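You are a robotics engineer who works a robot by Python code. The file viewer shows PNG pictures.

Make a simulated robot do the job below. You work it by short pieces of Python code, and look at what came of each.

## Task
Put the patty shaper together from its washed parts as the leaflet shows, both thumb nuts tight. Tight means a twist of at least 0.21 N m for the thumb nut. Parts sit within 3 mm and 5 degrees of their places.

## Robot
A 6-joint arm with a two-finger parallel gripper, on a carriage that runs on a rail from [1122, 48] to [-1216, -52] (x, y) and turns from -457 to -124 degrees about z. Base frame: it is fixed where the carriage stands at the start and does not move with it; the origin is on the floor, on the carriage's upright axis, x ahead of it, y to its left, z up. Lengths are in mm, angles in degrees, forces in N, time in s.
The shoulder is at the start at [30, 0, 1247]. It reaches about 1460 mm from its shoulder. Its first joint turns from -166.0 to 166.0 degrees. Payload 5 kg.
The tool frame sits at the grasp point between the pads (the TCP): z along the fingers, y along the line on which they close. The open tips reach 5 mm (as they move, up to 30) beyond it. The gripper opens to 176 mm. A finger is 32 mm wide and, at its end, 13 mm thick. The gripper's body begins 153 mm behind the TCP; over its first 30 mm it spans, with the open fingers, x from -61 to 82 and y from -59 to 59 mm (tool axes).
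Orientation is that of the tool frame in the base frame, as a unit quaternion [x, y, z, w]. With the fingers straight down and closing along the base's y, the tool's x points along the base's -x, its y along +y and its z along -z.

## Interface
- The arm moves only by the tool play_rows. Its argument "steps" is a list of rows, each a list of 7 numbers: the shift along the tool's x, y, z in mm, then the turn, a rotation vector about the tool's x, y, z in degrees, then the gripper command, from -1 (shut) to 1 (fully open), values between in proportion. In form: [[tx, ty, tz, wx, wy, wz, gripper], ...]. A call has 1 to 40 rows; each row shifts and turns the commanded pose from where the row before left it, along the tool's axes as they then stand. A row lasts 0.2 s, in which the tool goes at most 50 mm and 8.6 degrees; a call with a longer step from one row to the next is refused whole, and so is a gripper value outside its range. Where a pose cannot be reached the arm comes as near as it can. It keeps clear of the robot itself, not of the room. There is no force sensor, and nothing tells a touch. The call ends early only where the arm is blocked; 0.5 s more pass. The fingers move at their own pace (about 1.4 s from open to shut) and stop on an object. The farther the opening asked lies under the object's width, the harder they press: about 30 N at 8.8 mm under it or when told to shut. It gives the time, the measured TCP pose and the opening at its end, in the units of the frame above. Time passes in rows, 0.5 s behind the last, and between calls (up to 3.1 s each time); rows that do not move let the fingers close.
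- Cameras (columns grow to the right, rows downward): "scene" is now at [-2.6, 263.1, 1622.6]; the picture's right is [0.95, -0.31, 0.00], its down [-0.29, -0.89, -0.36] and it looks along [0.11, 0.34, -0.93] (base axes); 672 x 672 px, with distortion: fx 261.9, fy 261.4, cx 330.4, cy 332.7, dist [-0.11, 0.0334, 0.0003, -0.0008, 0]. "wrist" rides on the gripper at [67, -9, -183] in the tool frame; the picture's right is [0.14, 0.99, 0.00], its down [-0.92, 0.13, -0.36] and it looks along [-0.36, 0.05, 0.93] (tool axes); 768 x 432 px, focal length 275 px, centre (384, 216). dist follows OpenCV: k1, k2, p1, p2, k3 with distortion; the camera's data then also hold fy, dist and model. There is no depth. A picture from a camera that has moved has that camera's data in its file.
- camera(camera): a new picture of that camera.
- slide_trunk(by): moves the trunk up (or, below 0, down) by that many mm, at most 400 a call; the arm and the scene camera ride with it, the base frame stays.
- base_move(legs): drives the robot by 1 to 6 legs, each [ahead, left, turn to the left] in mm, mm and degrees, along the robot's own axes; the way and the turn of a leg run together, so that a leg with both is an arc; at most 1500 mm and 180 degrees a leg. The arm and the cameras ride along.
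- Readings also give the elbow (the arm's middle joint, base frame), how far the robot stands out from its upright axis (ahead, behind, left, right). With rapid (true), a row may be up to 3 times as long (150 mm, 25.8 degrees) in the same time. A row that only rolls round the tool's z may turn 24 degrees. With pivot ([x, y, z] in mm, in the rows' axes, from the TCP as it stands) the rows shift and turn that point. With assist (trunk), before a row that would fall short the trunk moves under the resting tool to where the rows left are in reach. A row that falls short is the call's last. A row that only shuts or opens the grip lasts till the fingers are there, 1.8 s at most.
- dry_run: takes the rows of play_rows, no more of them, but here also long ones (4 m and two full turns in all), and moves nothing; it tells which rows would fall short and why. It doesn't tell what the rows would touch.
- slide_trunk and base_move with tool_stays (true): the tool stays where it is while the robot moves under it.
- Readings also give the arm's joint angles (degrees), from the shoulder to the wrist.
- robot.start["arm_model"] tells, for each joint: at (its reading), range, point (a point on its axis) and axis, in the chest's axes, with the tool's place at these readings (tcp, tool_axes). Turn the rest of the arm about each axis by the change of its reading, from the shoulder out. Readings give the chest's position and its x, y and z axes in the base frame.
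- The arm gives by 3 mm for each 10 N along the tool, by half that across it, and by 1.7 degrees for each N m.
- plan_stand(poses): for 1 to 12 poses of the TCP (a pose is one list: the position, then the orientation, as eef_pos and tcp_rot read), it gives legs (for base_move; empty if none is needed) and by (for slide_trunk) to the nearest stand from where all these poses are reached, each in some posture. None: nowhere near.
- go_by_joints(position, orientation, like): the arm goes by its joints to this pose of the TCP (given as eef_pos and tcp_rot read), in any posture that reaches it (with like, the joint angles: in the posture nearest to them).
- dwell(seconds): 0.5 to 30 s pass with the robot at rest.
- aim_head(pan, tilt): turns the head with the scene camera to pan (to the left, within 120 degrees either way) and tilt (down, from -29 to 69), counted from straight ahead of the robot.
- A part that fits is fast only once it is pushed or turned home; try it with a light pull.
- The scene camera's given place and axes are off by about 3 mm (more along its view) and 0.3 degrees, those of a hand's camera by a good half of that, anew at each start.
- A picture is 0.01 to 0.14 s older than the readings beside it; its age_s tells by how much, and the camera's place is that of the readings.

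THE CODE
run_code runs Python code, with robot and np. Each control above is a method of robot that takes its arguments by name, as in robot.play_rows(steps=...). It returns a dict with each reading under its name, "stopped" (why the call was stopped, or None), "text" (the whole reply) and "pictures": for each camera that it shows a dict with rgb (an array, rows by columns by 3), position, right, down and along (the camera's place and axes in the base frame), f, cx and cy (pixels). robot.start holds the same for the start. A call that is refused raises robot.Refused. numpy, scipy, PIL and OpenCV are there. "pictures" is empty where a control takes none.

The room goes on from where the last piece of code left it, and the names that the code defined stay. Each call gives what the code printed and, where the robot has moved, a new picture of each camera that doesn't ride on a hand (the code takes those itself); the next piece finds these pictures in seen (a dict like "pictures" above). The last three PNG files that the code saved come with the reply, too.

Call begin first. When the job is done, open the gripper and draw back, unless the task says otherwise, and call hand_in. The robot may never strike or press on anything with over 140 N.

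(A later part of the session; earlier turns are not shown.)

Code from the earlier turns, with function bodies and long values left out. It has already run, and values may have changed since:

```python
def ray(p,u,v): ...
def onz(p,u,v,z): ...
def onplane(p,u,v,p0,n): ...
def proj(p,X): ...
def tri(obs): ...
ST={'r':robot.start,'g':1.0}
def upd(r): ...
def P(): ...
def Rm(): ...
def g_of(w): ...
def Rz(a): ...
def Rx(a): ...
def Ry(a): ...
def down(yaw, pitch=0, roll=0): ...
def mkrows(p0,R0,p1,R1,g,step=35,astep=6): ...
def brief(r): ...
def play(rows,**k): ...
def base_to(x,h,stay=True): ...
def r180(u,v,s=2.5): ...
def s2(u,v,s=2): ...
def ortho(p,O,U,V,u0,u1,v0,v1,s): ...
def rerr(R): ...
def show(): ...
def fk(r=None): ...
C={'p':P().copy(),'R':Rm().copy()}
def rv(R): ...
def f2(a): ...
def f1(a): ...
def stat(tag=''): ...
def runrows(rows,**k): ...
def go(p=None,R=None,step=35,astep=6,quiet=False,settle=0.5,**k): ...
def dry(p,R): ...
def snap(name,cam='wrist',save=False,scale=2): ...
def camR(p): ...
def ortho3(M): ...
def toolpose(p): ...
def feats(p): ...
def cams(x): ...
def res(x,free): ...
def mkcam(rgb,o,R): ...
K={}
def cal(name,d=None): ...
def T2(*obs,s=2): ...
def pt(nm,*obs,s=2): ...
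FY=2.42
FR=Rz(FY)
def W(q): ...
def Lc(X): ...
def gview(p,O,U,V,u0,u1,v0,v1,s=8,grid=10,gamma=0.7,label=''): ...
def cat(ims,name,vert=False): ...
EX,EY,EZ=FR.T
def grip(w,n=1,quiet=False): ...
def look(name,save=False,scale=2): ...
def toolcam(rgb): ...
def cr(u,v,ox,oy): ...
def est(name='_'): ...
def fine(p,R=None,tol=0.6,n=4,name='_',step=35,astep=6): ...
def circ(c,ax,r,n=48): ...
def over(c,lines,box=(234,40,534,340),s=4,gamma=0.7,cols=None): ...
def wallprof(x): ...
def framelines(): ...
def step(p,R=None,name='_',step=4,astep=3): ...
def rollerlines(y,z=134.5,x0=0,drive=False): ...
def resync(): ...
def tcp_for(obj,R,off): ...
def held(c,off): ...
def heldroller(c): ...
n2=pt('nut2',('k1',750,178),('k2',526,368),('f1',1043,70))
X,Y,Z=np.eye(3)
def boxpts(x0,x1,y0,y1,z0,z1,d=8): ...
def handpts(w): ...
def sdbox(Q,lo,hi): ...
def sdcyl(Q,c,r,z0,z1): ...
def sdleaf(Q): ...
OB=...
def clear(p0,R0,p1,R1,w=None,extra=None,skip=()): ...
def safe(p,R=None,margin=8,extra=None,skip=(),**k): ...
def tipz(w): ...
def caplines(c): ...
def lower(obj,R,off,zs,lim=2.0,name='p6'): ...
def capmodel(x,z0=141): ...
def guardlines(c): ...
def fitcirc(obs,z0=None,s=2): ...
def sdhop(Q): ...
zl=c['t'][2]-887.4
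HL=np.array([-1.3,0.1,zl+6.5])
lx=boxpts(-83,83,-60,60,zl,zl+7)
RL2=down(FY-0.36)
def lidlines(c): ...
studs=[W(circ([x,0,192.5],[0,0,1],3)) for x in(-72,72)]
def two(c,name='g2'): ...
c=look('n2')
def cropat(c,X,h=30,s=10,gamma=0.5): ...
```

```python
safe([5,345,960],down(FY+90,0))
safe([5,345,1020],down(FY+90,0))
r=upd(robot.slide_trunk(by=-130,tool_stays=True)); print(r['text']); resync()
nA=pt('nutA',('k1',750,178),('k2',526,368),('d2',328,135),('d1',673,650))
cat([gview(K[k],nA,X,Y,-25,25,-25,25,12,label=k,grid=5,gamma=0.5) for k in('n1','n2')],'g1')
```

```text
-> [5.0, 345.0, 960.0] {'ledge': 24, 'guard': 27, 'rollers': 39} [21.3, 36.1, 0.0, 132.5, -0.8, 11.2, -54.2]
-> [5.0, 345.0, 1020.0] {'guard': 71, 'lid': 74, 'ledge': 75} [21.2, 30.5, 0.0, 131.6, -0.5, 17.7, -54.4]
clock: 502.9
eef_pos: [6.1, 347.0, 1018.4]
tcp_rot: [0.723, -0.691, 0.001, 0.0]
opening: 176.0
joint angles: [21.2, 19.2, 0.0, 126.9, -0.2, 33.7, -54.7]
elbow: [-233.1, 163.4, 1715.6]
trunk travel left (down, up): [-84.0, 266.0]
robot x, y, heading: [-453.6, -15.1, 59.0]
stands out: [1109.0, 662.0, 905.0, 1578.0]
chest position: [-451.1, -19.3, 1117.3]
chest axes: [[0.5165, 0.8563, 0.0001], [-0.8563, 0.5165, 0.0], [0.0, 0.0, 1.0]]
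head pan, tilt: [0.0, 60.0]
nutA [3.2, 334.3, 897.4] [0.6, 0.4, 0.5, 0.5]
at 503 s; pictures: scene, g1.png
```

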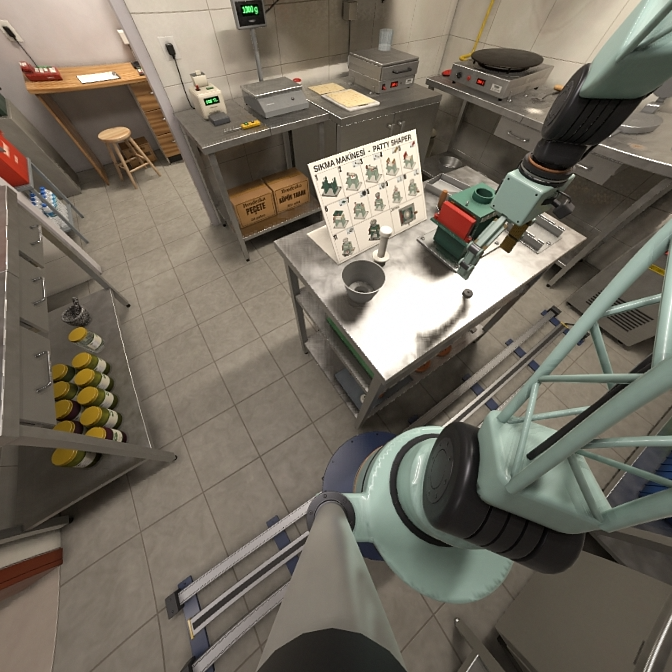

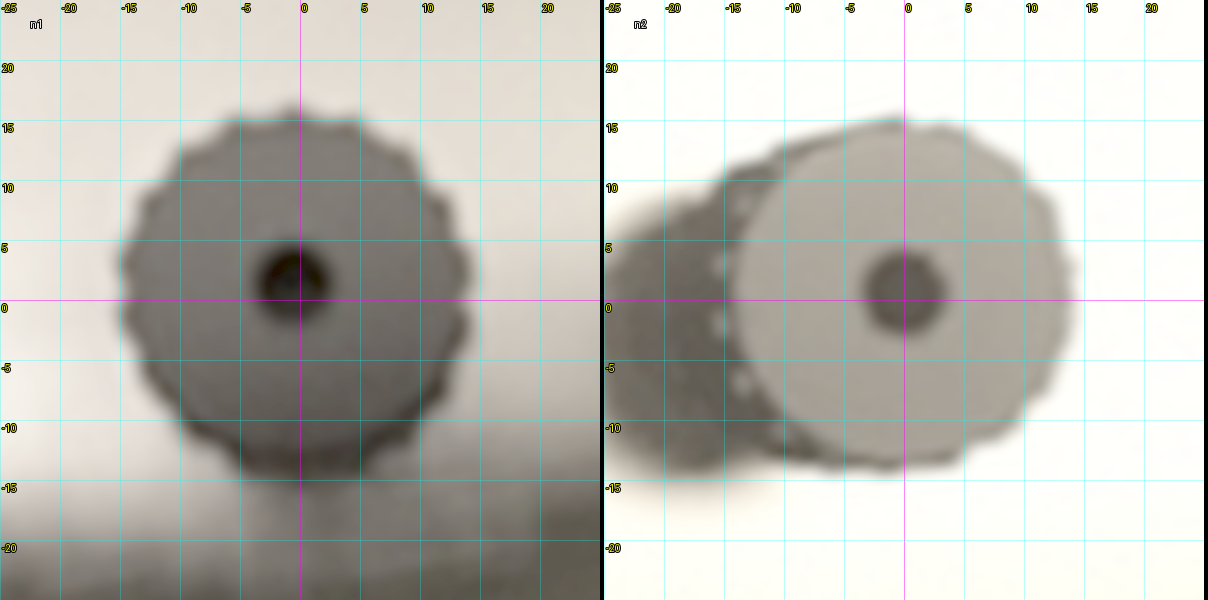

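```python
nA=np.array([2.9,335.2,897])
RN=down(FY+90)
grip(42)
safe([nA[0]+0.4,nA[1],935],RN,step=25)
c=fine([nA[0]+0.4,nA[1],918],RN,n=3,step=8,name='p1',tol=0.5)
c=step([nA[0]+0.4,nA[1],911.5])
if c['t'][2]>912.5: c=step(C['p']-[0,0,c['t'][2]-911.5])
grip(0); upd(robot.dwell(seconds=0.5)); c=look('p2'); print(c['t'],ST['r']['opening'])
zn=c['t'][2]-897
step(C['p']+[0,0,6],step=3,name='p3')
step(C['p']+[0,0,30],step=10,name='p4')
def nutview(k,z): return gview(toolcam(K[k]['rgb']),[0,0,z],[-1,0,0],[0,1,0],-25,25,-20,20,12,label=k,grid=5,gamma=0.5)
cat([nutview(k,zn) for k in('p2','p4')],'g1')
```

```text
grip 42 -> 41.9 t 504.7
-> [3.3, 335.2, 935.0] {'table': 25, 'guard': 60, 'lid': 66} [21.9, 25.9, 0.0, 131.2, -0.3, 23.0, -54.9]
fine 2 local [-165.4, -175.3, 38.5] err [-0.2, 0.1, 0.5] [0.37, -0.25, -0.32] t 509.9 op 41.9 j [22.1, 27.1, 0.0, 132.0, 0.2, 20.4, -55.5]
cmd [-165.2, -175.3, 31.5] at [-164.4, -174.9, 30.5] d [0.7, 0.5, -1.0] dR [0.33, -0.32, -0.31] op 41.9 t 511.0
grip 0 -> 28.1 t 512.0
[  4.  335.7 910.5] 28.1
cmd [-165.2, -175.3, 37.5] at [-165.1, -175.5, 37.3] d [0.1, -0.2, -0.2] dR [0.27, -0.26, -0.27] op 28.1 t 513.8
cmd [-165.2, -175.3, 67.5] at [-165.3, -176.2, 67.1] d [-0.2, -0.8, -0.4] dR [0.26, -0.29, -0.25] op 28.1 t 515.3
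at 515 s; pictures: scene, g1.png
```

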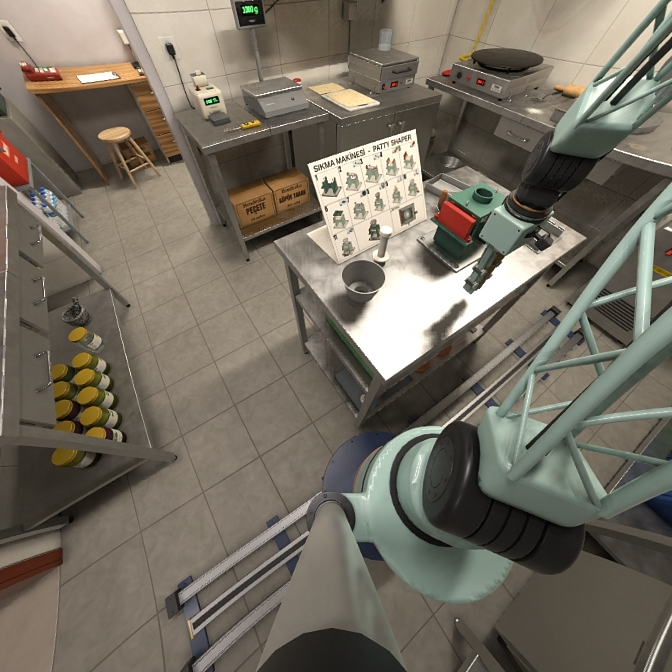

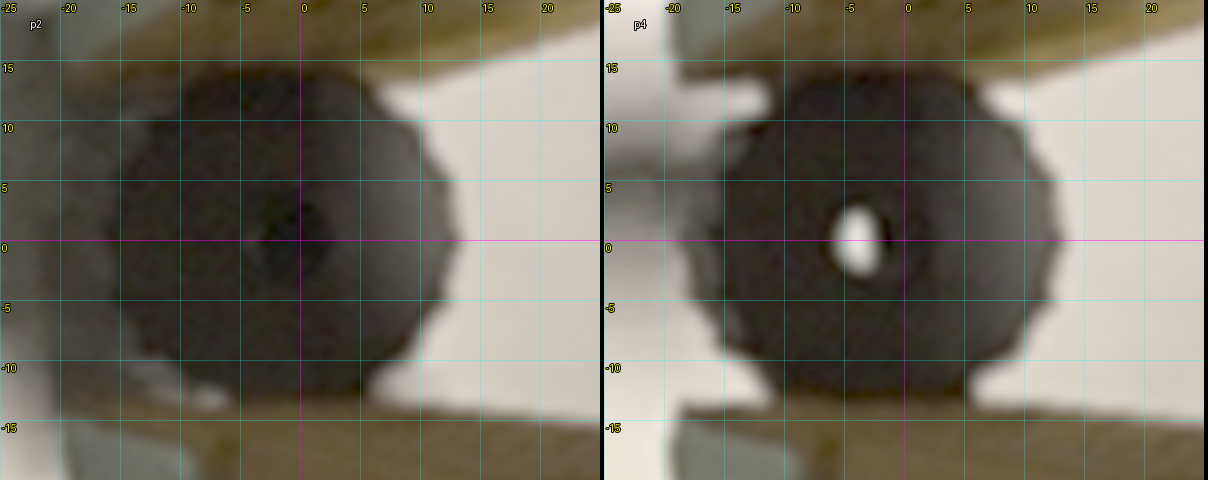

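```python
HN=np.array([1.3,0.4,29.5])
go([C['p'][0],C['p'][1],1130],step=30,quiet=True,settle=0)
safe(W([-72,-60,255]),down(FY+145),settle=0)
yaw=FY+200
RN=down(yaw)
safe(tcp_for([-72,0,215],RN,HN),RN)
c=fine(tcp_for([-72,0,197],RN,HN),RN,n=3,step=8,name='p5',tol=0.4); print(held(c,HN))
c,ok=lower([-72,0],RN,HN,[193.5,190,187,184,181],lim=2.5)
over(c,studs+[W(circ([0,0,195.5],[0,0,1],29.5)),W([[-81.5,-59.5,176.5],[81.5,-59.5,176.5],[81.5,59.5,176.5],[-81.5,59.5,176.5],[-81.5,-59.5,176.5]])],box=(284,60,484,260),s=6,gamma=0.5).save('g2.png')
```

```text
-> [91.5, 454.4, 1135.0] {'studs': 42, 'lid': 45, 'wallL': 55} [18.6, 21.5, 0.0, 104.0, 0.1, 54.5, -107.2]
-> [87.6, 514.2, 1124.5] {'studs': 24, 'lid': 30, 'wallL': 45} [14.7, 24.8, 0.0, 99.7, -0.2, 55.1, -157.8]
fine 2 local [-74.7, -0.2, 226.8] err [-1.3, -0.1, 0.3] [0.1, -0.28, -0.39] t 526.0 op 28.1 j [14.7, 25.6, 0.0, 100.9, -0.2, 53.1, -157.8]
[-73.2  -0.1 197.4]
cmd [-73.4, -0.1, 223.0] at [-74.5, 1.6, 223.0] d [-1.2, 1.7, -0.0] dR [0.18, -0.35, -0.33] op 28.1 t 527.2
   obj [-73.0, 1.8, 193.5]
cmd [-73.4, -0.1, 219.5] at [-74.3, -0.1, 220.7] d [-0.9, 0.0, 1.2] dR [0.19, -0.54, -0.25] op 28.1 t 528.3
   obj [-72.6, 0.1, 191.2]
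cmd [-73.4, -0.1, 216.5] at [-74.9, 0.9, 215.3] d [-1.6, 0.9, -1.2] dR [0.1, -0.35, -0.26] op 28.1 t 529.2
   obj [-73.4, 1.0, 185.8]
cmd [-73.4, -0.1, 213.5] at [-73.8, -0.7, 213.3] d [-0.4, -0.6, -0.2] dR [0.22, -0.38, -0.19] op 28.1 t 530.2
   obj [-72.2, -0.5, 183.8]
cmd [-73.4, -0.1, 210.5] at [-73.9, -0.7, 213.3] d [-0.5, -0.6, 2.8] dR [0.22, -0.61, -0.27] op 28.1 t 531.0
   obj [-72.2, -0.5, 183.8]
at 531 s; pictures: scene, g2.png
```

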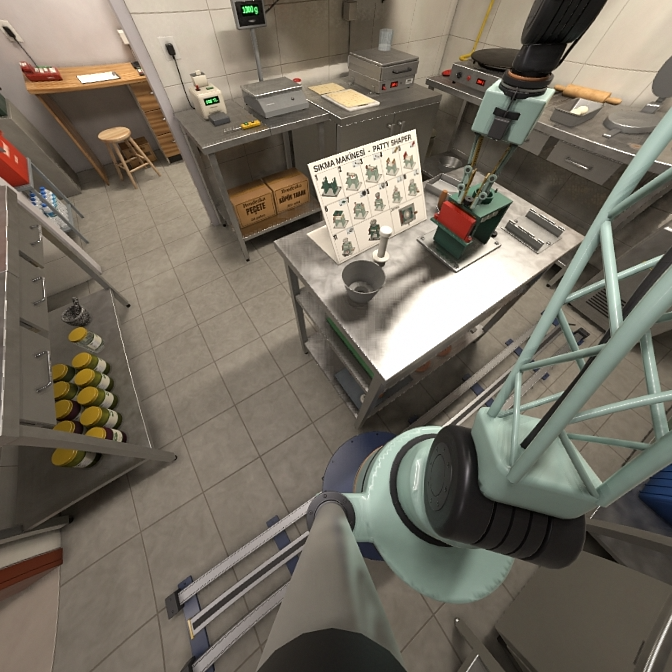

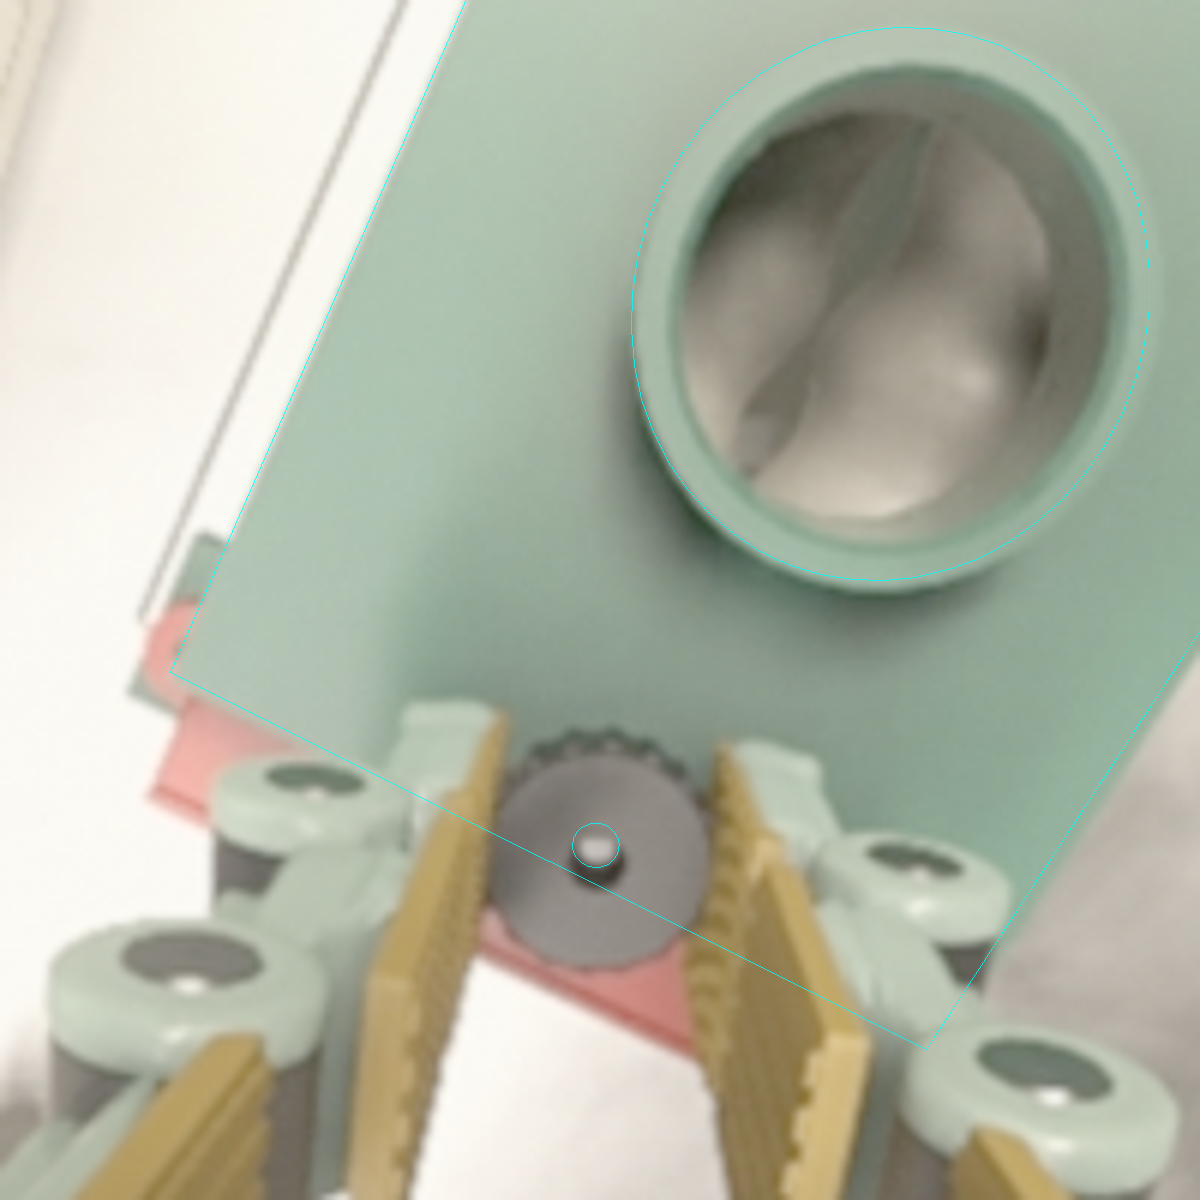

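```python
NS={'yaw':yaw,'z':181.5,'xy':[-72,0]}
def turn(dy,dz=0,da=8,name='p6',quiet=False):
    n=int(max(1,np.ceil(abs(dy)/da))); rows=[]; p0,R0=C['p'],C['R']
    for i in range(1,n+1):
        R1=down(NS['yaw']+dy*i/n); p1=tcp_for([*NS['xy'],NS['z']+dz*i/n],R1,HN)
        rows+=mkrows(p0,R0,p1,R1,ST['g'],40,8.5); p0,R0=p1,R1
    runrows(rows); NS['yaw']+=dy; NS['z']+=dz
    upd(robot.dwell(seconds=0.5)); c=look(name)
    print('yaw',round(NS['yaw'],1),'zc',round(NS['z'],1),'nut',f1(held(c,HN)),'dR',f2(rv(c['R']@C['R'].T)@FR),'op',ST['r']['opening'],'j6',ST['r']['joint angles'][6],'t',ST['r']['clock'])
    return c
ims=[]
for i in range(4):
    c=turn(-80,-0.4,name='s%d'%i); ims.append(nutview('s%d'%i,13.5).resize((375,300)))
    if ST['bad']: break
cat(ims,'g1')
```

```text
yaw 122.4 zc 181.1 nut [-72.4, -0.1, 182.1] dR [-0.03, -0.33, -0.16] op 28.1 j6 -77.7 t 533.9
yaw 42.4 zc 180.7 nut [-71.7, 0.6, 182.9] dR [0.38, -0.31, -0.21] op 28.1 j6 1.8 t 536.8
yaw -37.6 zc 180.3 nut [-71.2, -0.3, 183.0] dR [0.44, -0.24, -0.1] op 28.2 j6 81.5 t 539.7
yaw -117.6 zc 179.9 nut [-71.9, -0.5, 182.1] dR [0.36, -0.58, -0.13] op 28.2 j6 162.0 t 542.5
at 542 s; pictures: scene, g1.png
```

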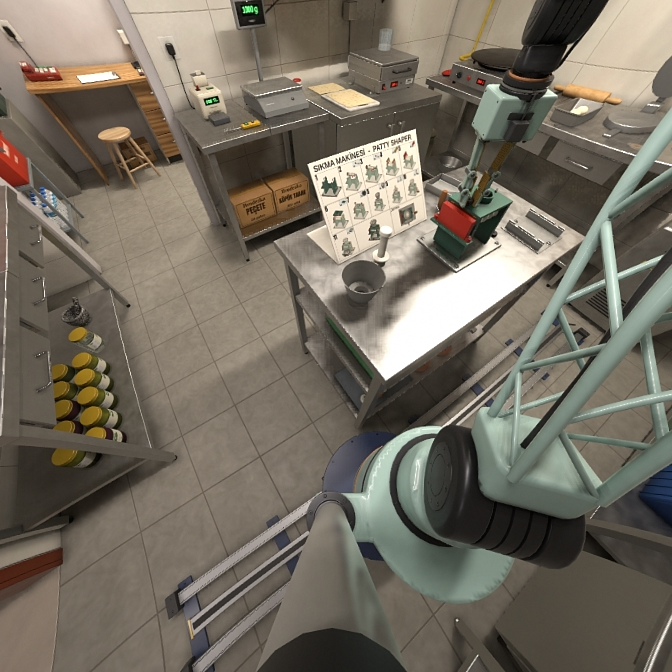

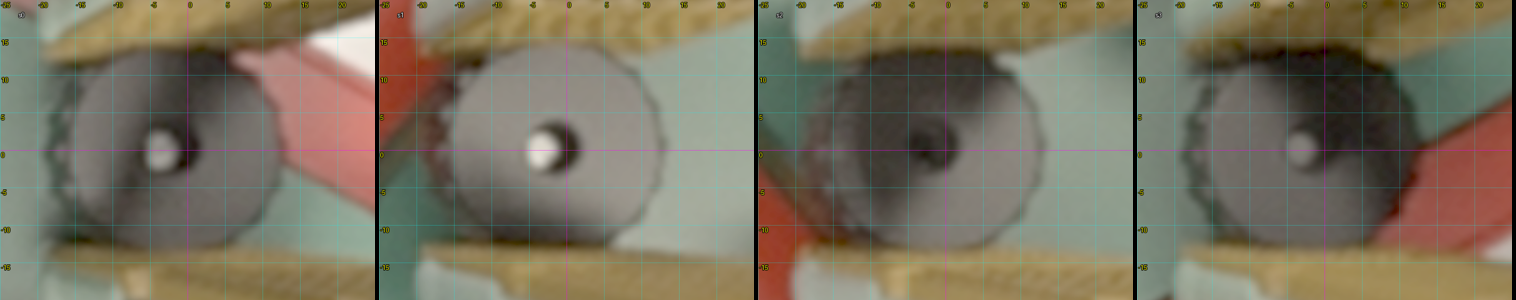

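```python
c=turn(0,5.5)
zpull=held(c,HN)[2]
c=turn(0,-3.5)
def rewind(total,w=40):
    grip(w,quiet=True)
    n=int(np.ceil(total/23)); runrows([[0,0,0,0,0,-total/n,ST['g']]]*n); NS['yaw']+=total
    upd(robot.dwell(seconds=0.5))
def regrip(z):
    NS['z']=z
    c=fine(tcp_for([*NS['xy'],z],down(NS['yaw']),HN),down(NS['yaw']),n=2,tol=0.5,step=5)
    grip(0,quiet=True); c=look('p6'); print('regrip',f1(held(c,HN)),ST['r']['opening']); return c
if zpull<184:
    rewind(325); HN=np.array([0.5,0.4,30.0]); regrip(182.1)
    for i in range(4): c=turn(-81,-0.35,name='s%d'%i)
    cat([nutview('s%d'%i,13.5).resize((375,300)) for i in range(4)],'g1')
```

```text
yaw -117.6 zc 185.4 nut [-72.5, -0.6, 182.4] dR [0.21, -0.49, -0.26] op 28.2 j6 162.1 t 543.4
yaw -117.6 zc 181.9 nut [-72.5, -0.7, 182.2] dR [0.19, -0.5, -0.3] op 28.2 j6 162.2 t 544.3
fine 1 local [-72.5, 0.0, 212.1] err [0.2, -0.2, 0.0] [-0.18, 0.1, 0.37] t 552.2 op 40.0 j [14.8, 26.6, 0.0, 101.2, 0.0, 52.3, -163.6]
regrip [-72.3, -0.8, 181.9] 28.5
yaw 126.4 zc 181.8 nut [-72.0, 1.0, 181.2] dR [-0.16, 0.05, 0.17] op 27.9 j6 -82.3 t 556.3
yaw 45.4 zc 181.4 nut [-71.6, 0.4, 180.9] dR [-0.38, 0.3, 0.16] op 27.9 j6 -1.5 t 559.3
yaw -35.6 zc 181.1 nut [-70.6, -0.2, 180.9] dR [-0.28, -0.08, 0.26] op 27.9 j6 79.7 t 562.3
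yaw -116.6 zc 180.7 nut [-71.8, -1.2, 181.0] dR [-0.36, 0.26, -0.08] op 27.9 j6 160.7 t 565.3
at 565 s; pictures: scene, g1.png
```

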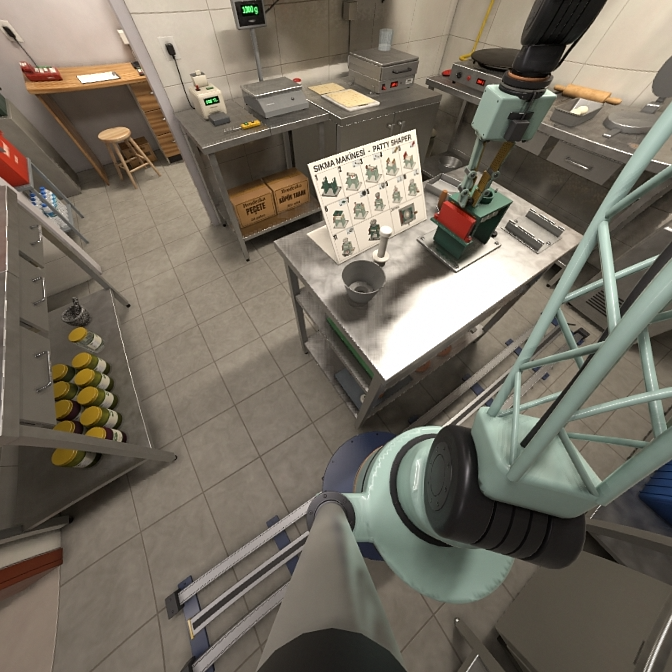

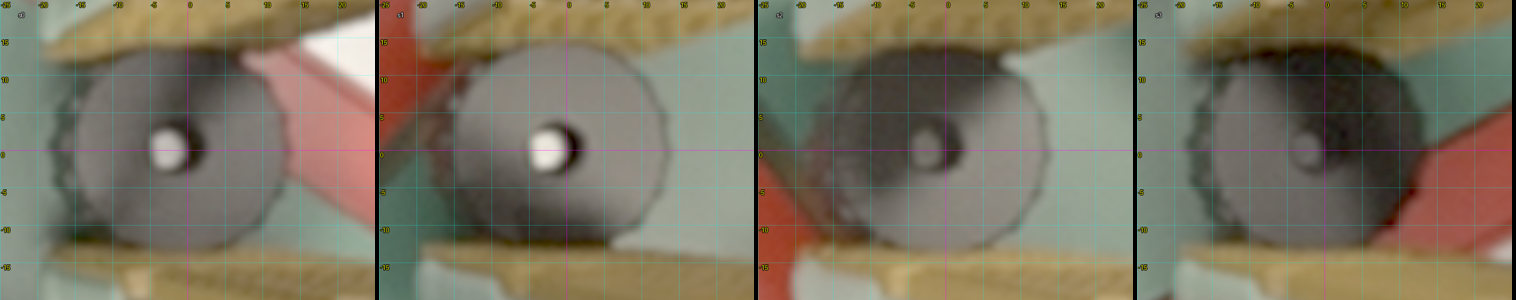

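```python
def stroke(z,nsteps=4,dz=-1.2,lim=0.75):
    rewind(207.4-NS['yaw']+YOFF); c=regrip(z); hs=[]
    b=rv(c['R']@C['R'].T)[2]
    for i in range(nsteps):
        c=turn(-324/nsteps,dz/nsteps,name='s%d'%i); hs.append(held(c,HN)[2])
        if ST['bad'] or rv(c['R']@C['R'].T)[2]>lim: print('TIGHT?'); return True,hs[-1]
    return False,np.mean(hs)+dz*(0.5-0.5/nsteps)
YOFF=0
z=180.7
for k in range(2):
    t,z=stroke(z); print('z',z)
    if t: break
cat([nutview('s%d'%i,13.5).resize((375,300)) for i in range(4)],'g1')
```

```text
fine 1 local [-73.3, 0.6, 212.1] err [-0.7, 0.4, 1.4] [-0.29, -0.1, 0.27] t 572.4 op 39.8 j [14.6, 26.6, 0.0, 101.3, -0.3, 52.2, -163.2]
regrip [-72.3, 0.1, 181.9] 28.6
yaw 126.4 zc 180.4 nut [-71.9, 0.0, 181.1] dR [-0.13, 0.17, 0.07] op 28.6 j6 -82.5 t 576.4
yaw 45.4 zc 180.1 nut [-71.3, 0.2, 181.2] dR [-0.02, 0.21, -0.21] op 28.6 j6 -1.4 t 579.5
yaw -35.6 zc 179.8 nut [-70.9, -0.4, 180.3] dR [0.22, -0.02, 0.51] op 28.6 j6 79.0 t 582.5
yaw -116.6 zc 179.5 nut [-71.9, -0.7, 180.5] dR [0.12, -0.16, -0.01] op 28.6 j6 160.7 t 585.5
z 180.3096315377855
fine 1 local [-72.3, 0.4, 212.0] err [0.3, 0.3, 1.7] [-0.01, -0.08, 0.12] t 592.7 op 39.9 j [14.7, 26.6, 0.0, 101.3, -0.2, 52.1, -163.2]
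regrip [-73.1, -1.2, 181.1] 28.6
yaw 126.4 zc 180.0 nut [-72.8, 0.4, 181.8] dR [-0.07, 0.06, 0.11] op 28.6 j6 -82.3 t 596.5
yaw 45.4 zc 179.7 nut [-71.4, 0.3, 181.9] dR [0.04, 0.21, -0.19] op 28.6 j6 -1.5 t 599.5
yaw -35.6 zc 179.4 nut [-71.0, -0.4, 181.5] dR [0.05, -0.04, -0.08] op 28.6 j6 79.6 t 602.6
yaw -116.6 zc 179.1 nut [-72.7, -1.4, 181.0] dR [0.1, 0.01, 0.17] op 28.6 j6 160.3 t 605.6
z 181.0791203892021
at 606 s; pictures: scene, g1.png
```

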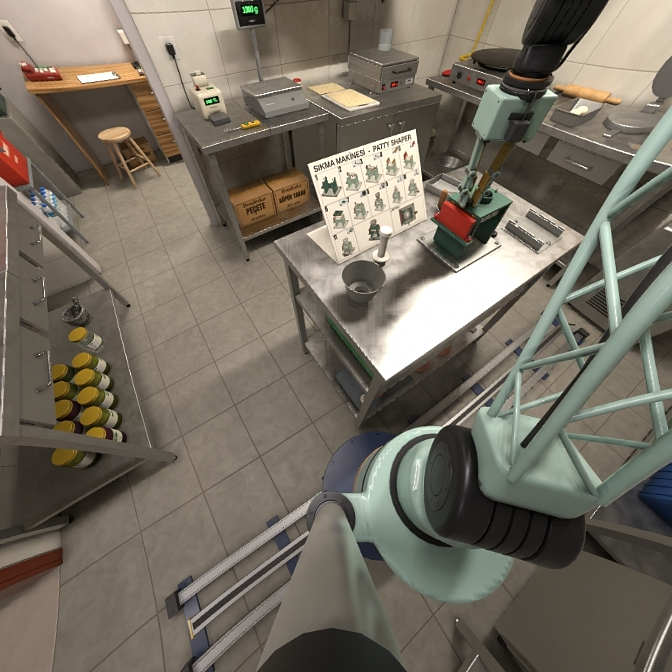

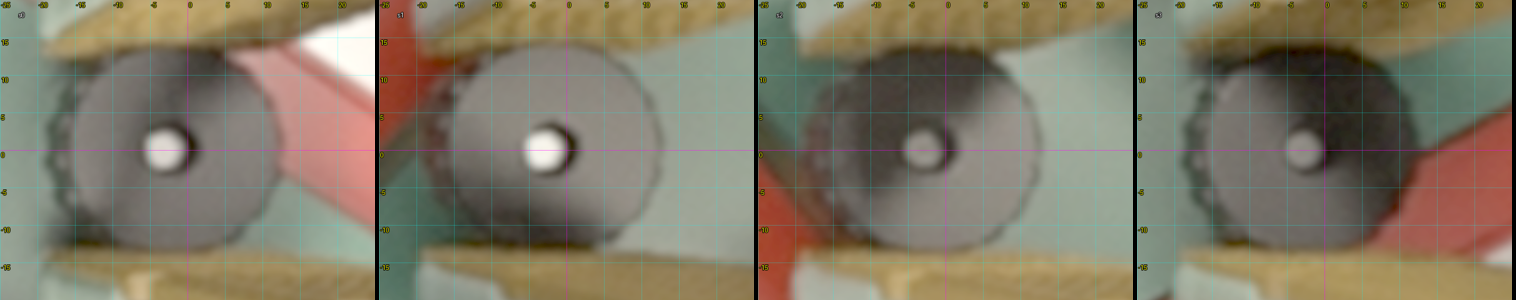

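```python
def regrip(z):
    NS['z']=z
    c=fine(tcp_for([*NS['xy'],z],down(NS['yaw']),HN),down(NS['yaw']),n=3,tol=0.6,step=5)
    grip(0,quiet=True); c=look('p6'); print('regrip',f1(held(c,HN)),ST['r']['opening']); return c
for z in (179.3,178.3):
    t,_=stroke(z,nsteps=6,dz=-1.0)
    if t: break
cat([nutview('s%d'%i,13.5).resize((375,300)) for i in range(4)],'g1')
```

```text
fine 2 local [-72.6, -0.9, 208.7] err [0.0, -1.0, -0.6] [-0.12, -0.07, -0.37] t 614.0 op 39.9 j [14.8, 26.7, 0.0, 101.5, 0.0, 51.9, -163.0]
regrip [-72.0, -0.7, 178.6] 28.6
yaw 153.4 zc 179.1 nut [-73.0, -0.2, 178.5] dR [0.05, 0.08, -0.2] op 28.6 j6 -109.1 t 616.8
yaw 99.4 zc 179.0 nut [-72.2, 0.5, 178.8] dR [0.12, -0.14, -0.3] op 28.6 j6 -54.9 t 619.0
yaw 45.4 zc 178.8 nut [-71.6, 0.5, 178.8] dR [0.05, -0.02, -0.51] op 28.6 j6 -1.0 t 621.2
yaw -8.6 zc 178.6 nut [-71.7, 0.7, 178.8] dR [0.1, 0.1, -0.22] op 28.2 j6 52.6 t 623.4
yaw -62.6 zc 178.5 nut [-71.0, -0.5, 178.8] dR [0.21, -0.06, 0.01] op 28.4 j6 106.4 t 625.7
yaw -116.6 zc 178.3 nut [-72.3, -0.9, 178.9] dR [-0.19, -0.08, -0.21] op 29.0 j6 161.1 t 627.9
fine 2 local [-72.1, -0.5, 208.9] err [0.5, -0.6, 0.6] [0.04, -0.05, 0.14] t 636.4 op 39.4 j [14.8, 26.7, 0.0, 101.6, 0.1, 51.7, -163.6]
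regrip [-71.5, -0.6, 178.9] 28.5
yaw 153.4 zc 178.1 nut [-71.5, 0.1, 178.6] dR [-0.14, 0.09, -0.01] op 28.5 j6 -109.2 t 639.6
yaw 99.4 zc 178.0 nut [-71.9, 1.0, 178.4] dR [-0.08, 0.44, 0.27] op 28.5 j6 -55.9 t 641.8
yaw 45.4 zc 177.8 nut [-71.4, 0.5, 178.4] dR [0.15, 0.11, 0.67] op 27.9 j6 -2.2 t 644.1
yaw -8.6 zc 177.6 nut [-71.4, -0.3, 177.7] dR [-0.11, -0.03, 0.25] op 28.4 j6 52.5 t 646.5
yaw -62.6 zc 177.5 nut [-71.3, 0.1, 178.0] dR [0.07, 0.03, 0.32] op 28.7 j6 106.3 t 648.7
yaw -116.6 zc 177.3 nut [-71.8, 0.5, 177.8] dR [-0.07, -0.19, 0.23] op 28.7 j6 160.7 t 650.9
at 651 s; pictures: scene, g1.png
```

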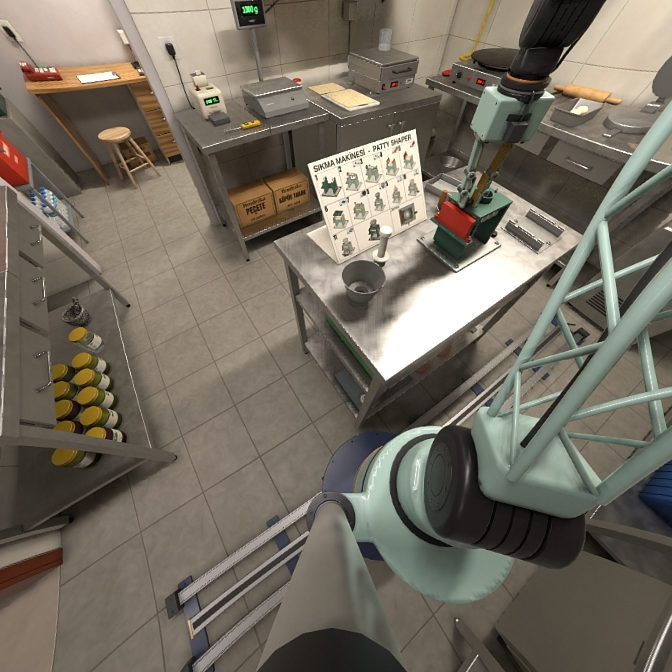

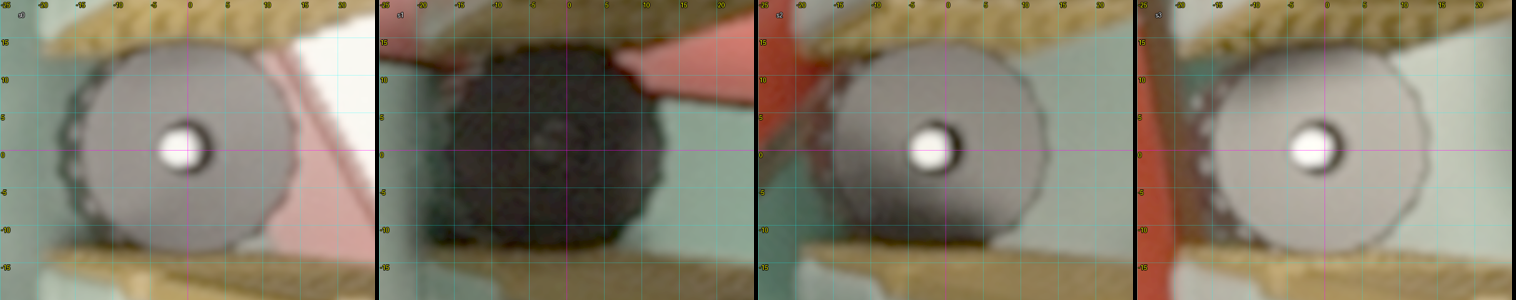

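```python
cat([cat([nutview('s%d'%i,13.5).resize((500,400)) for i in j],None) for j in((0,1,2),(3,4,5))],'g1',True)
rewind(209)
go(C['p']+[0,0,50],step=15,quiet=True)
grip(176)
safe(W([-72,-30,215]),down(FY+90,45))
c=look('n3')
def nutmodel(x,z0,h=16): return [W(circ([x,0,z],[0,0,1],14)) for z in(z0,z0+h)]
q=proj(c,W([-72,0,185]))[0].astype(int)
cat([over(c,l,box=(q[0]-35,q[1]-35,q[0]+35,q[1]+35),s=10,gamma=0.5) for l in([],nutmodel(-72,176.5)+studs)],'g2')
```

```text
grip 176 -> 175.4 t 658.3
-> [90.2, 484.3, 1095.0] {'lid': 11, 'rollers': 43, 'wallR': 47} [34.4, 22.6, 0.0, 123.7, 74.8, 42.5, -130.3]
at 661 s; pictures: scene, g1.png, g2.png
```

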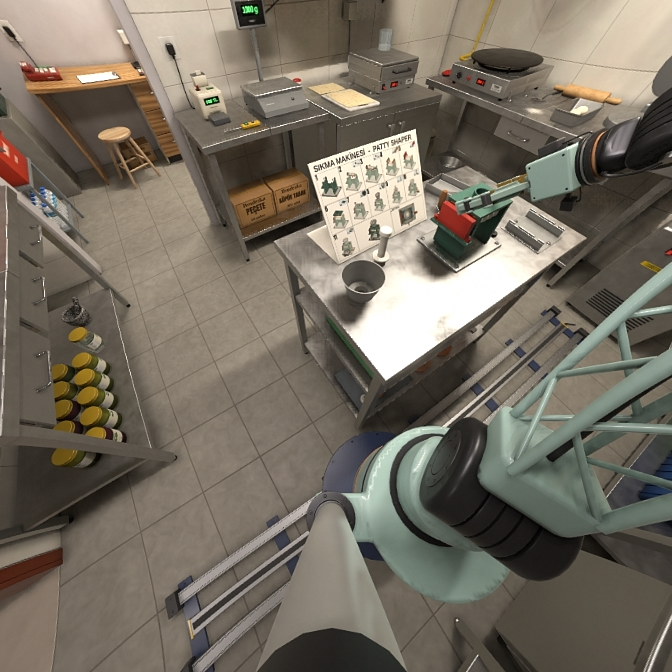

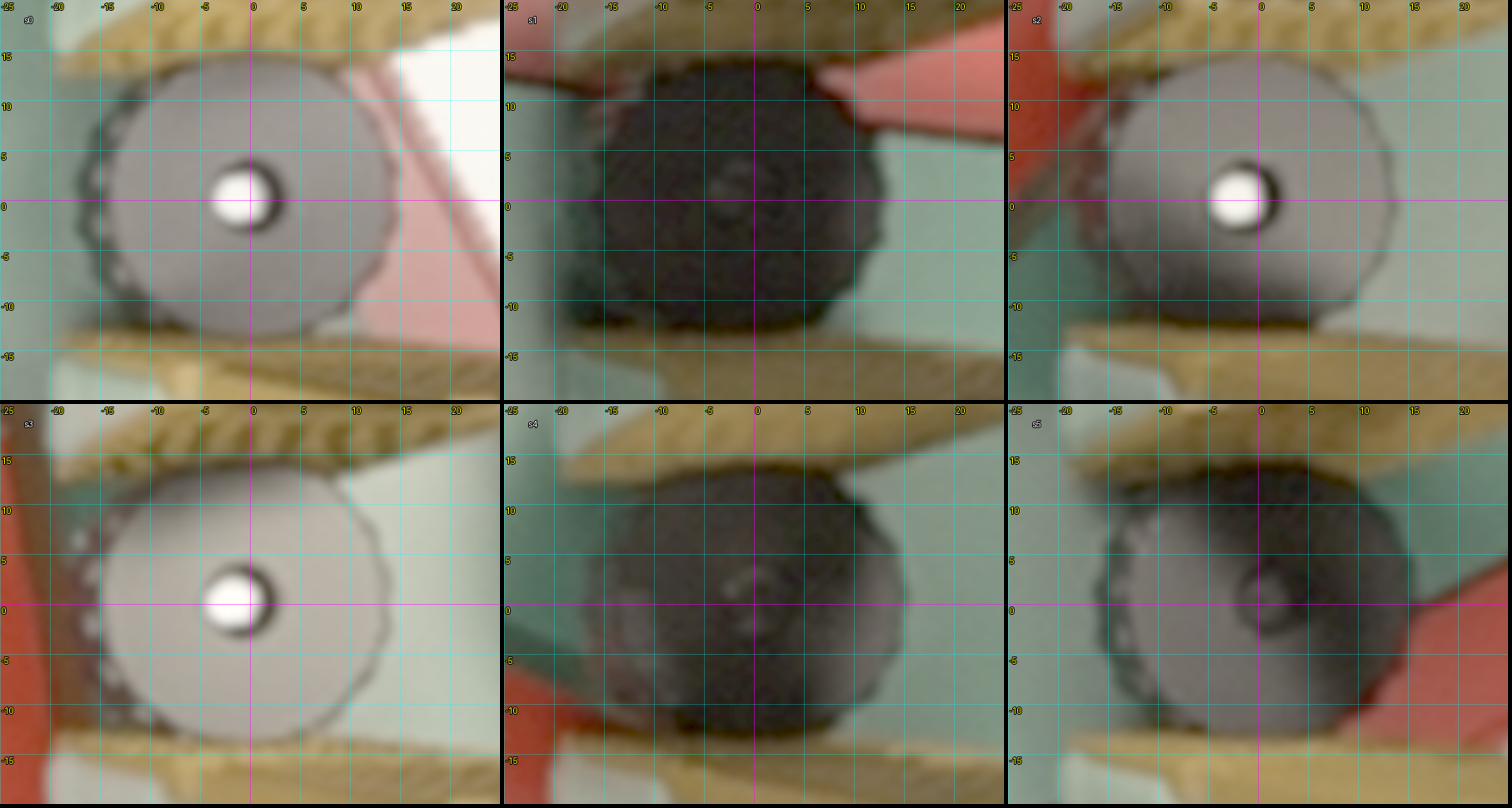

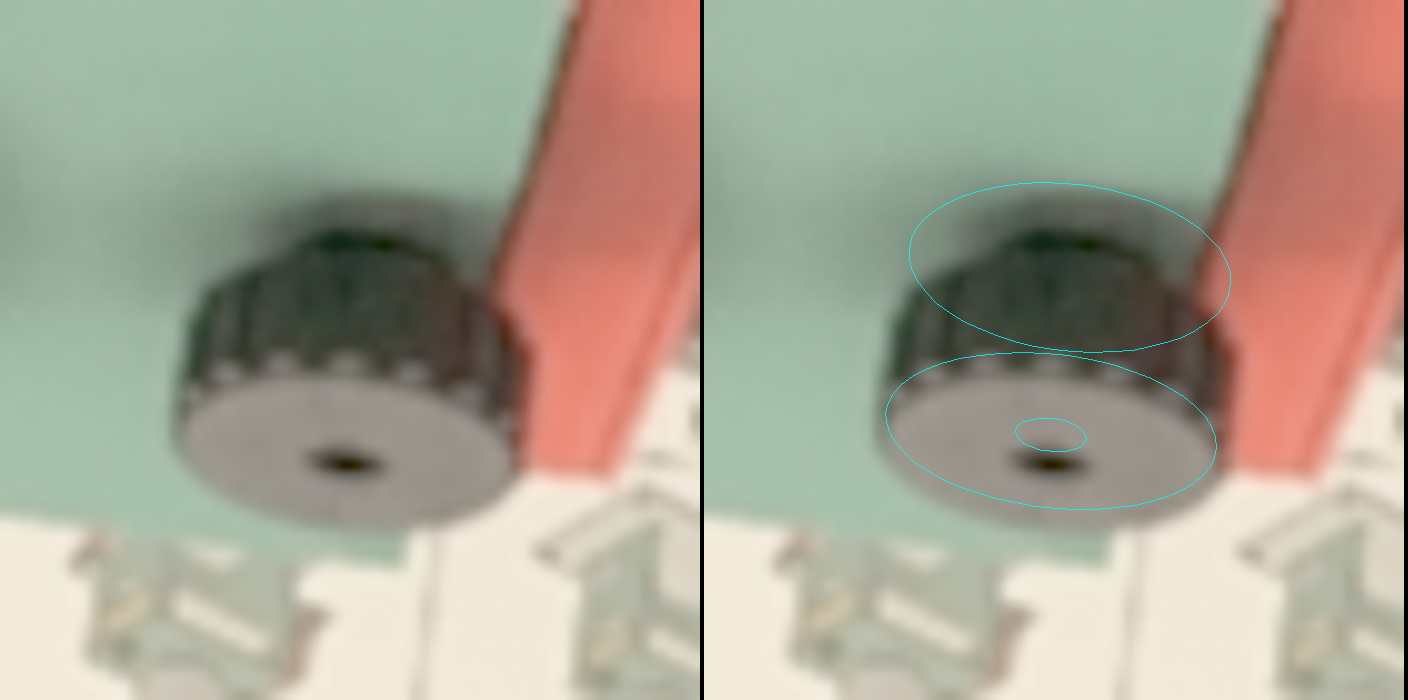

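```python
safe(W([-72,-75,215]),down(FY+90,50),settle=0)
safe(W([-72,-65,197]),down(FY+90,72))
c=look('n4',save=True)
cat([gview(K[k],W([-72,0,0]),EX,EZ,-25,25,160,205,14,grid=5,gamma=0.5,label=k) for k in('n3','n4')],'g1')
```

```text
-> [92.1, 439.4, 1095.0] {'lid': 11, 'rollers': 43, 'wallR': 47} [40.5, 23.1, 0.0, 127.1, 79.4, 48.6, -140.5]
Traceback (most recent call last):
  File "code78", line 2, in <module>
    safe(W([-72,-65,197]),down(FY+90,72))
    ~~~~^^^^^^^^^^^^^^^^^^^^^^^^^^^^^^^^^
  File "code43", line 37, in safe
    if min(d.values())<margin: raise RuntimeError('too near %s'%d)
                               ^^^^^^^^^^^^^^^^^^^^^^^^^^^^^^^^^^^
RuntimeError: too near {'lid': 6, 'rollers': 31, 'wallR': 38}
at 662 s; pictures: scene
```

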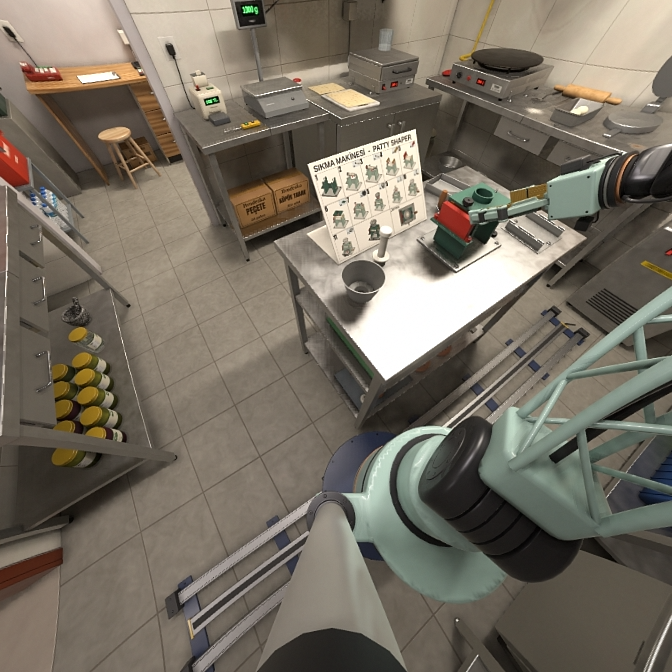

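```python
safe(W([-72,-76,203]),down(FY+90,74))
c=look('n4',save=True)
cat([gview(K[k],W([-72,0,0]),EX,EZ,-25,25,160,205,14,grid=5,gamma=0.5,label=k) for k in('n3','n4')],'g1')
print(Lc(c['position']))
```

```text
-> [92.2, 438.4, 1083.0] {'lid': 18, 'rollers': 42, 'wallR': 43} [47.1, 34.6, 0.0, 132.4, 95.1, 72.2, -166.5]
[ -62.3 -268.3  191.6]
at 663 s; pictures: scene, n4.png, g1.png
```

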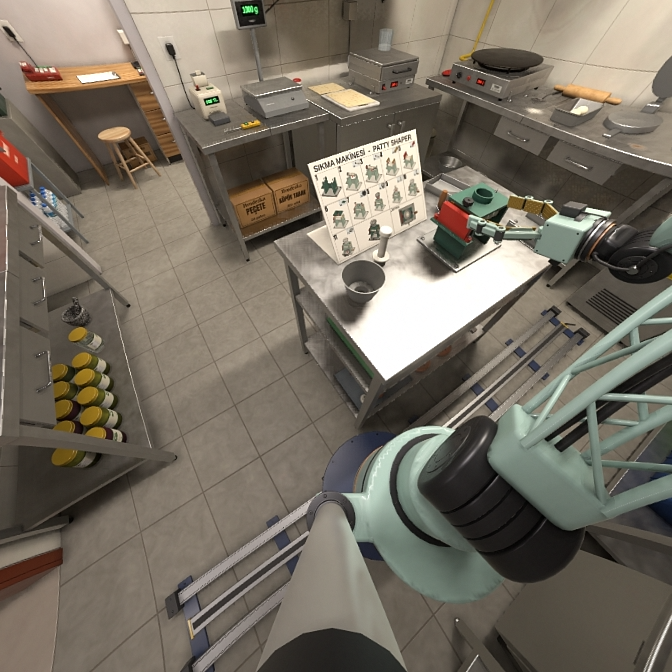

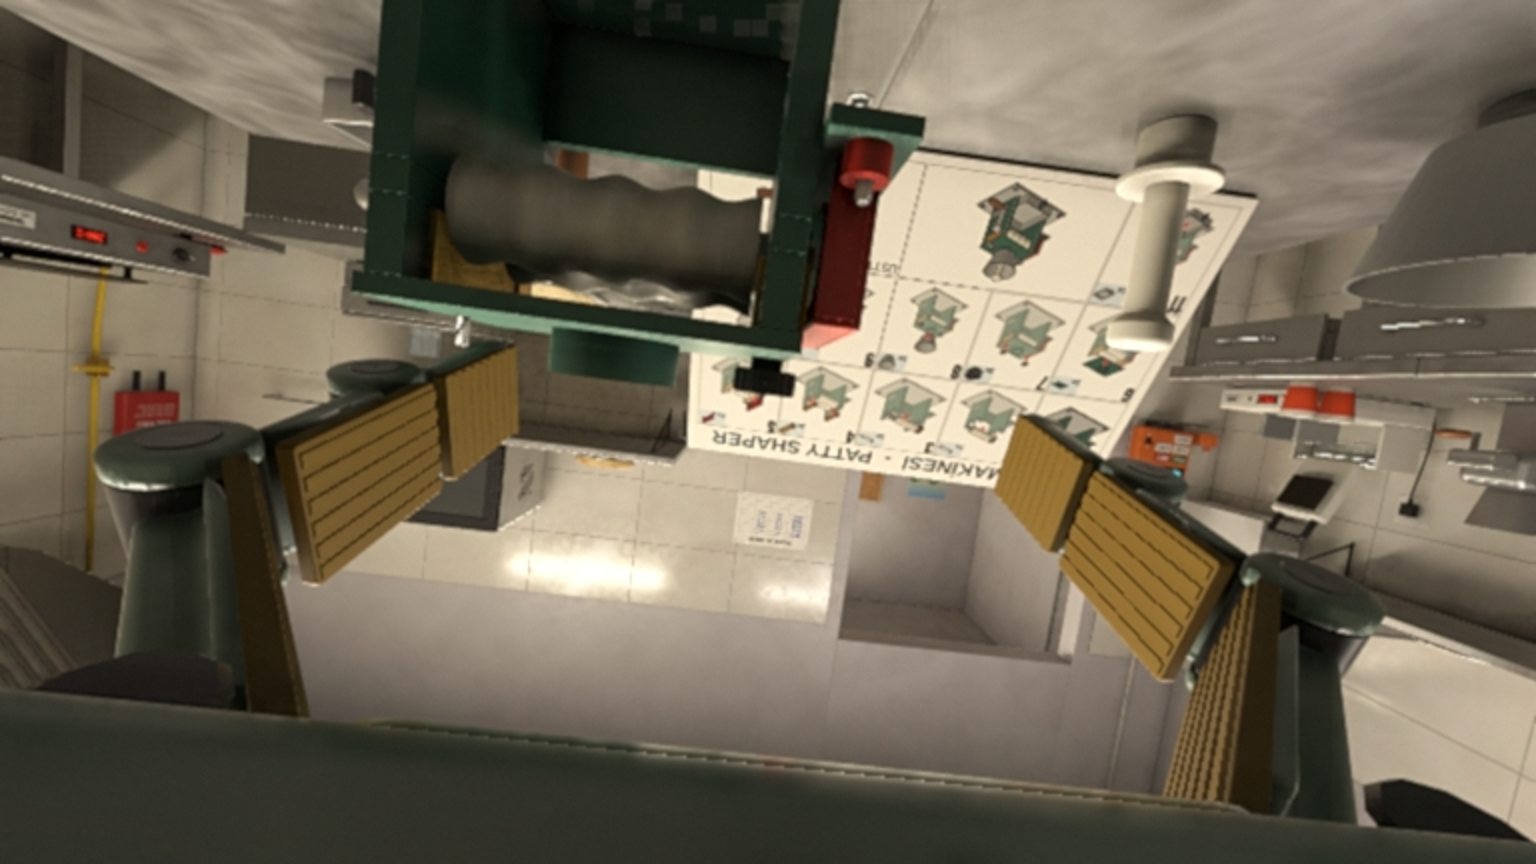

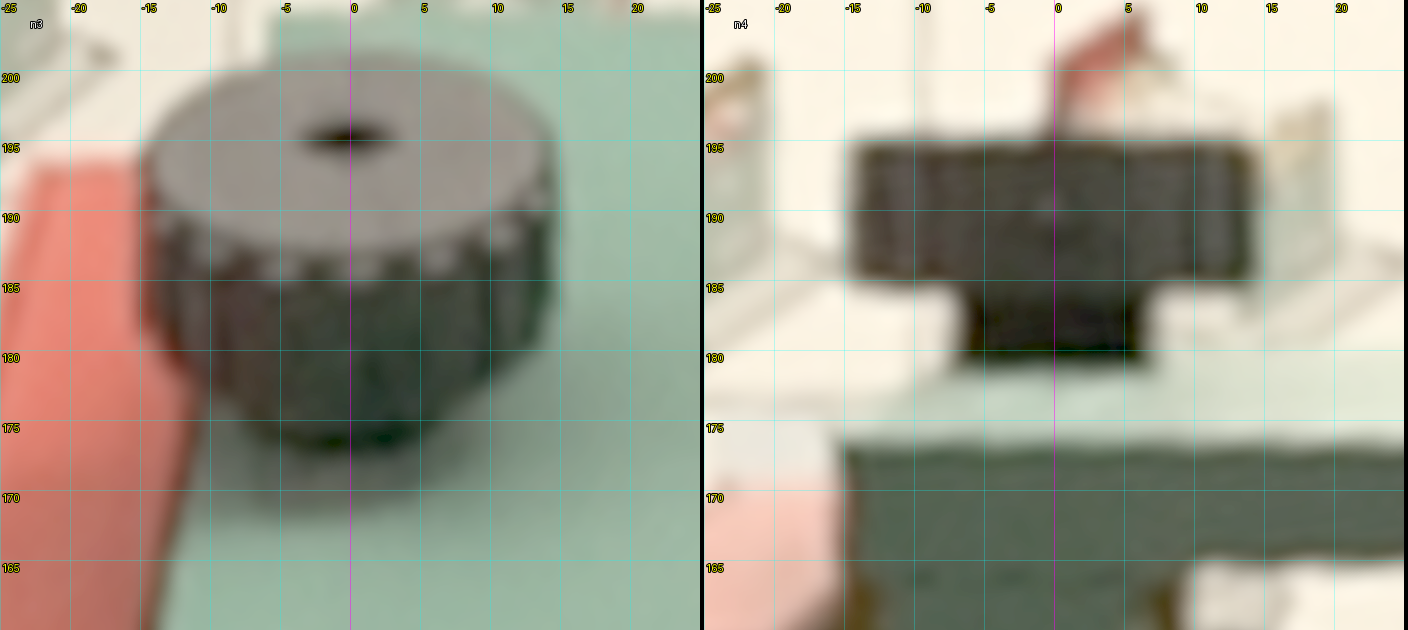

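```python
safe(W([-72,-80,240]),down(FY+90,45),settle=0)
safe(W([-72,0,250]),down(FY+90,0),settle=0)
grip(40)
NS['yaw']=207.4
safe(W([-72,0,245]),down(FY+150),settle=0)
safe(W([-72,0,235]),down(NS['yaw']))
def stroke2(z,steps,lim=0.8):
    c=regrip(z); names=['p6']
    for i,s_ in enumerate(steps):
        c=turn(-s_,-s_/360,name='s%d'%i); names.append('s%d'%i)
        if ST['bad'] or rv(c['R']@C['R'].T)[2]>lim: print('TIGHT?'); break
    ims=[nutview(k,14).resize((375,300)) for k in names]
    cat([cat(ims[i:i+4],None) for i in range(0,len(ims),4)],'g1',True)
go(tcp_for([-72,0,186],down(NS['yaw']),HN),step=10,quiet=True)
stroke2(179,[50]*6+[25])
```

```text
-> [92.4, 434.4, 1120.0] {'lid': 18, 'rollers': 42, 'wallR': 43} [39.2, 20.0, 0.0, 124.2, 69.4, 46.1, -128.4]
-> [89.0, 514.3, 1130.0] {'lid': 44, 'studs': 65, 'wallR': 70} [15.0, 25.0, 0.0, 98.6, 0.0, 56.8, -48.5]
grip 40 -> 40.0 t 668.6
-> [89.0, 514.3, 1125.0] {'lid': 22, 'studs': 28, 'wallL': 45} [14.8, 25.2, 0.0, 99.1, -0.1, 55.8, -108.5]
-> [89.0, 514.3, 1115.0] {'studs': 21, 'lid': 21, 'wallL': 35} [14.7, 25.5, 0.0, 99.6, -0.2, 54.9, -163.5]
fine 2 local [-72.0, 0.1, 209.6] err [0.7, -0.0, 0.6] [-0.15, -0.02, -0.16] t 678.5 op 40.0 j [14.7, 26.8, 0.0, 101.3, -0.2, 52.0, -163.0]
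regrip [-71.1, -0.4, 179.6] 28.8
yaw 157.4 zc 178.9 nut [-71.5, 0.2, 179.0] dR [-0.38, -0.3, 0.05] op 28.4 j6 -112.7 t 681.3
yaw 107.4 zc 178.7 nut [-72.3, -0.4, 177.8] dR [-0.36, -0.02, 0.04] op 28.4 j6 -63.1 t 683.5
yaw 57.4 zc 178.6 nut [-71.9, 0.7, 177.9] dR [-0.12, 0.3, -0.05] op 28.9 j6 -13.4 t 685.7
yaw 7.4 zc 178.4 nut [-71.3, 0.2, 178.1] dR [0.08, -0.03, 0.13] op 28.2 j6 36.5 t 688.7
yaw -42.6 zc 178.3 nut [-71.1, -0.7, 179.1] dR [-0.2, -0.24, 0.05] op 28.5 j6 86.8 t 691.1
yaw -92.6 zc 178.2 nut [-72.3, 1.3, 179.1] dR [0.09, -0.0, 0.32] op 28.5 j6 136.3 t 693.3
yaw -117.6 zc 178.1 nut [-71.7, -0.5, 179.1] dR [0.02, -0.12, 0.41] op 28.2 j6 161.3 t 694.9
at 695 s; pictures: scene, g1.png
```

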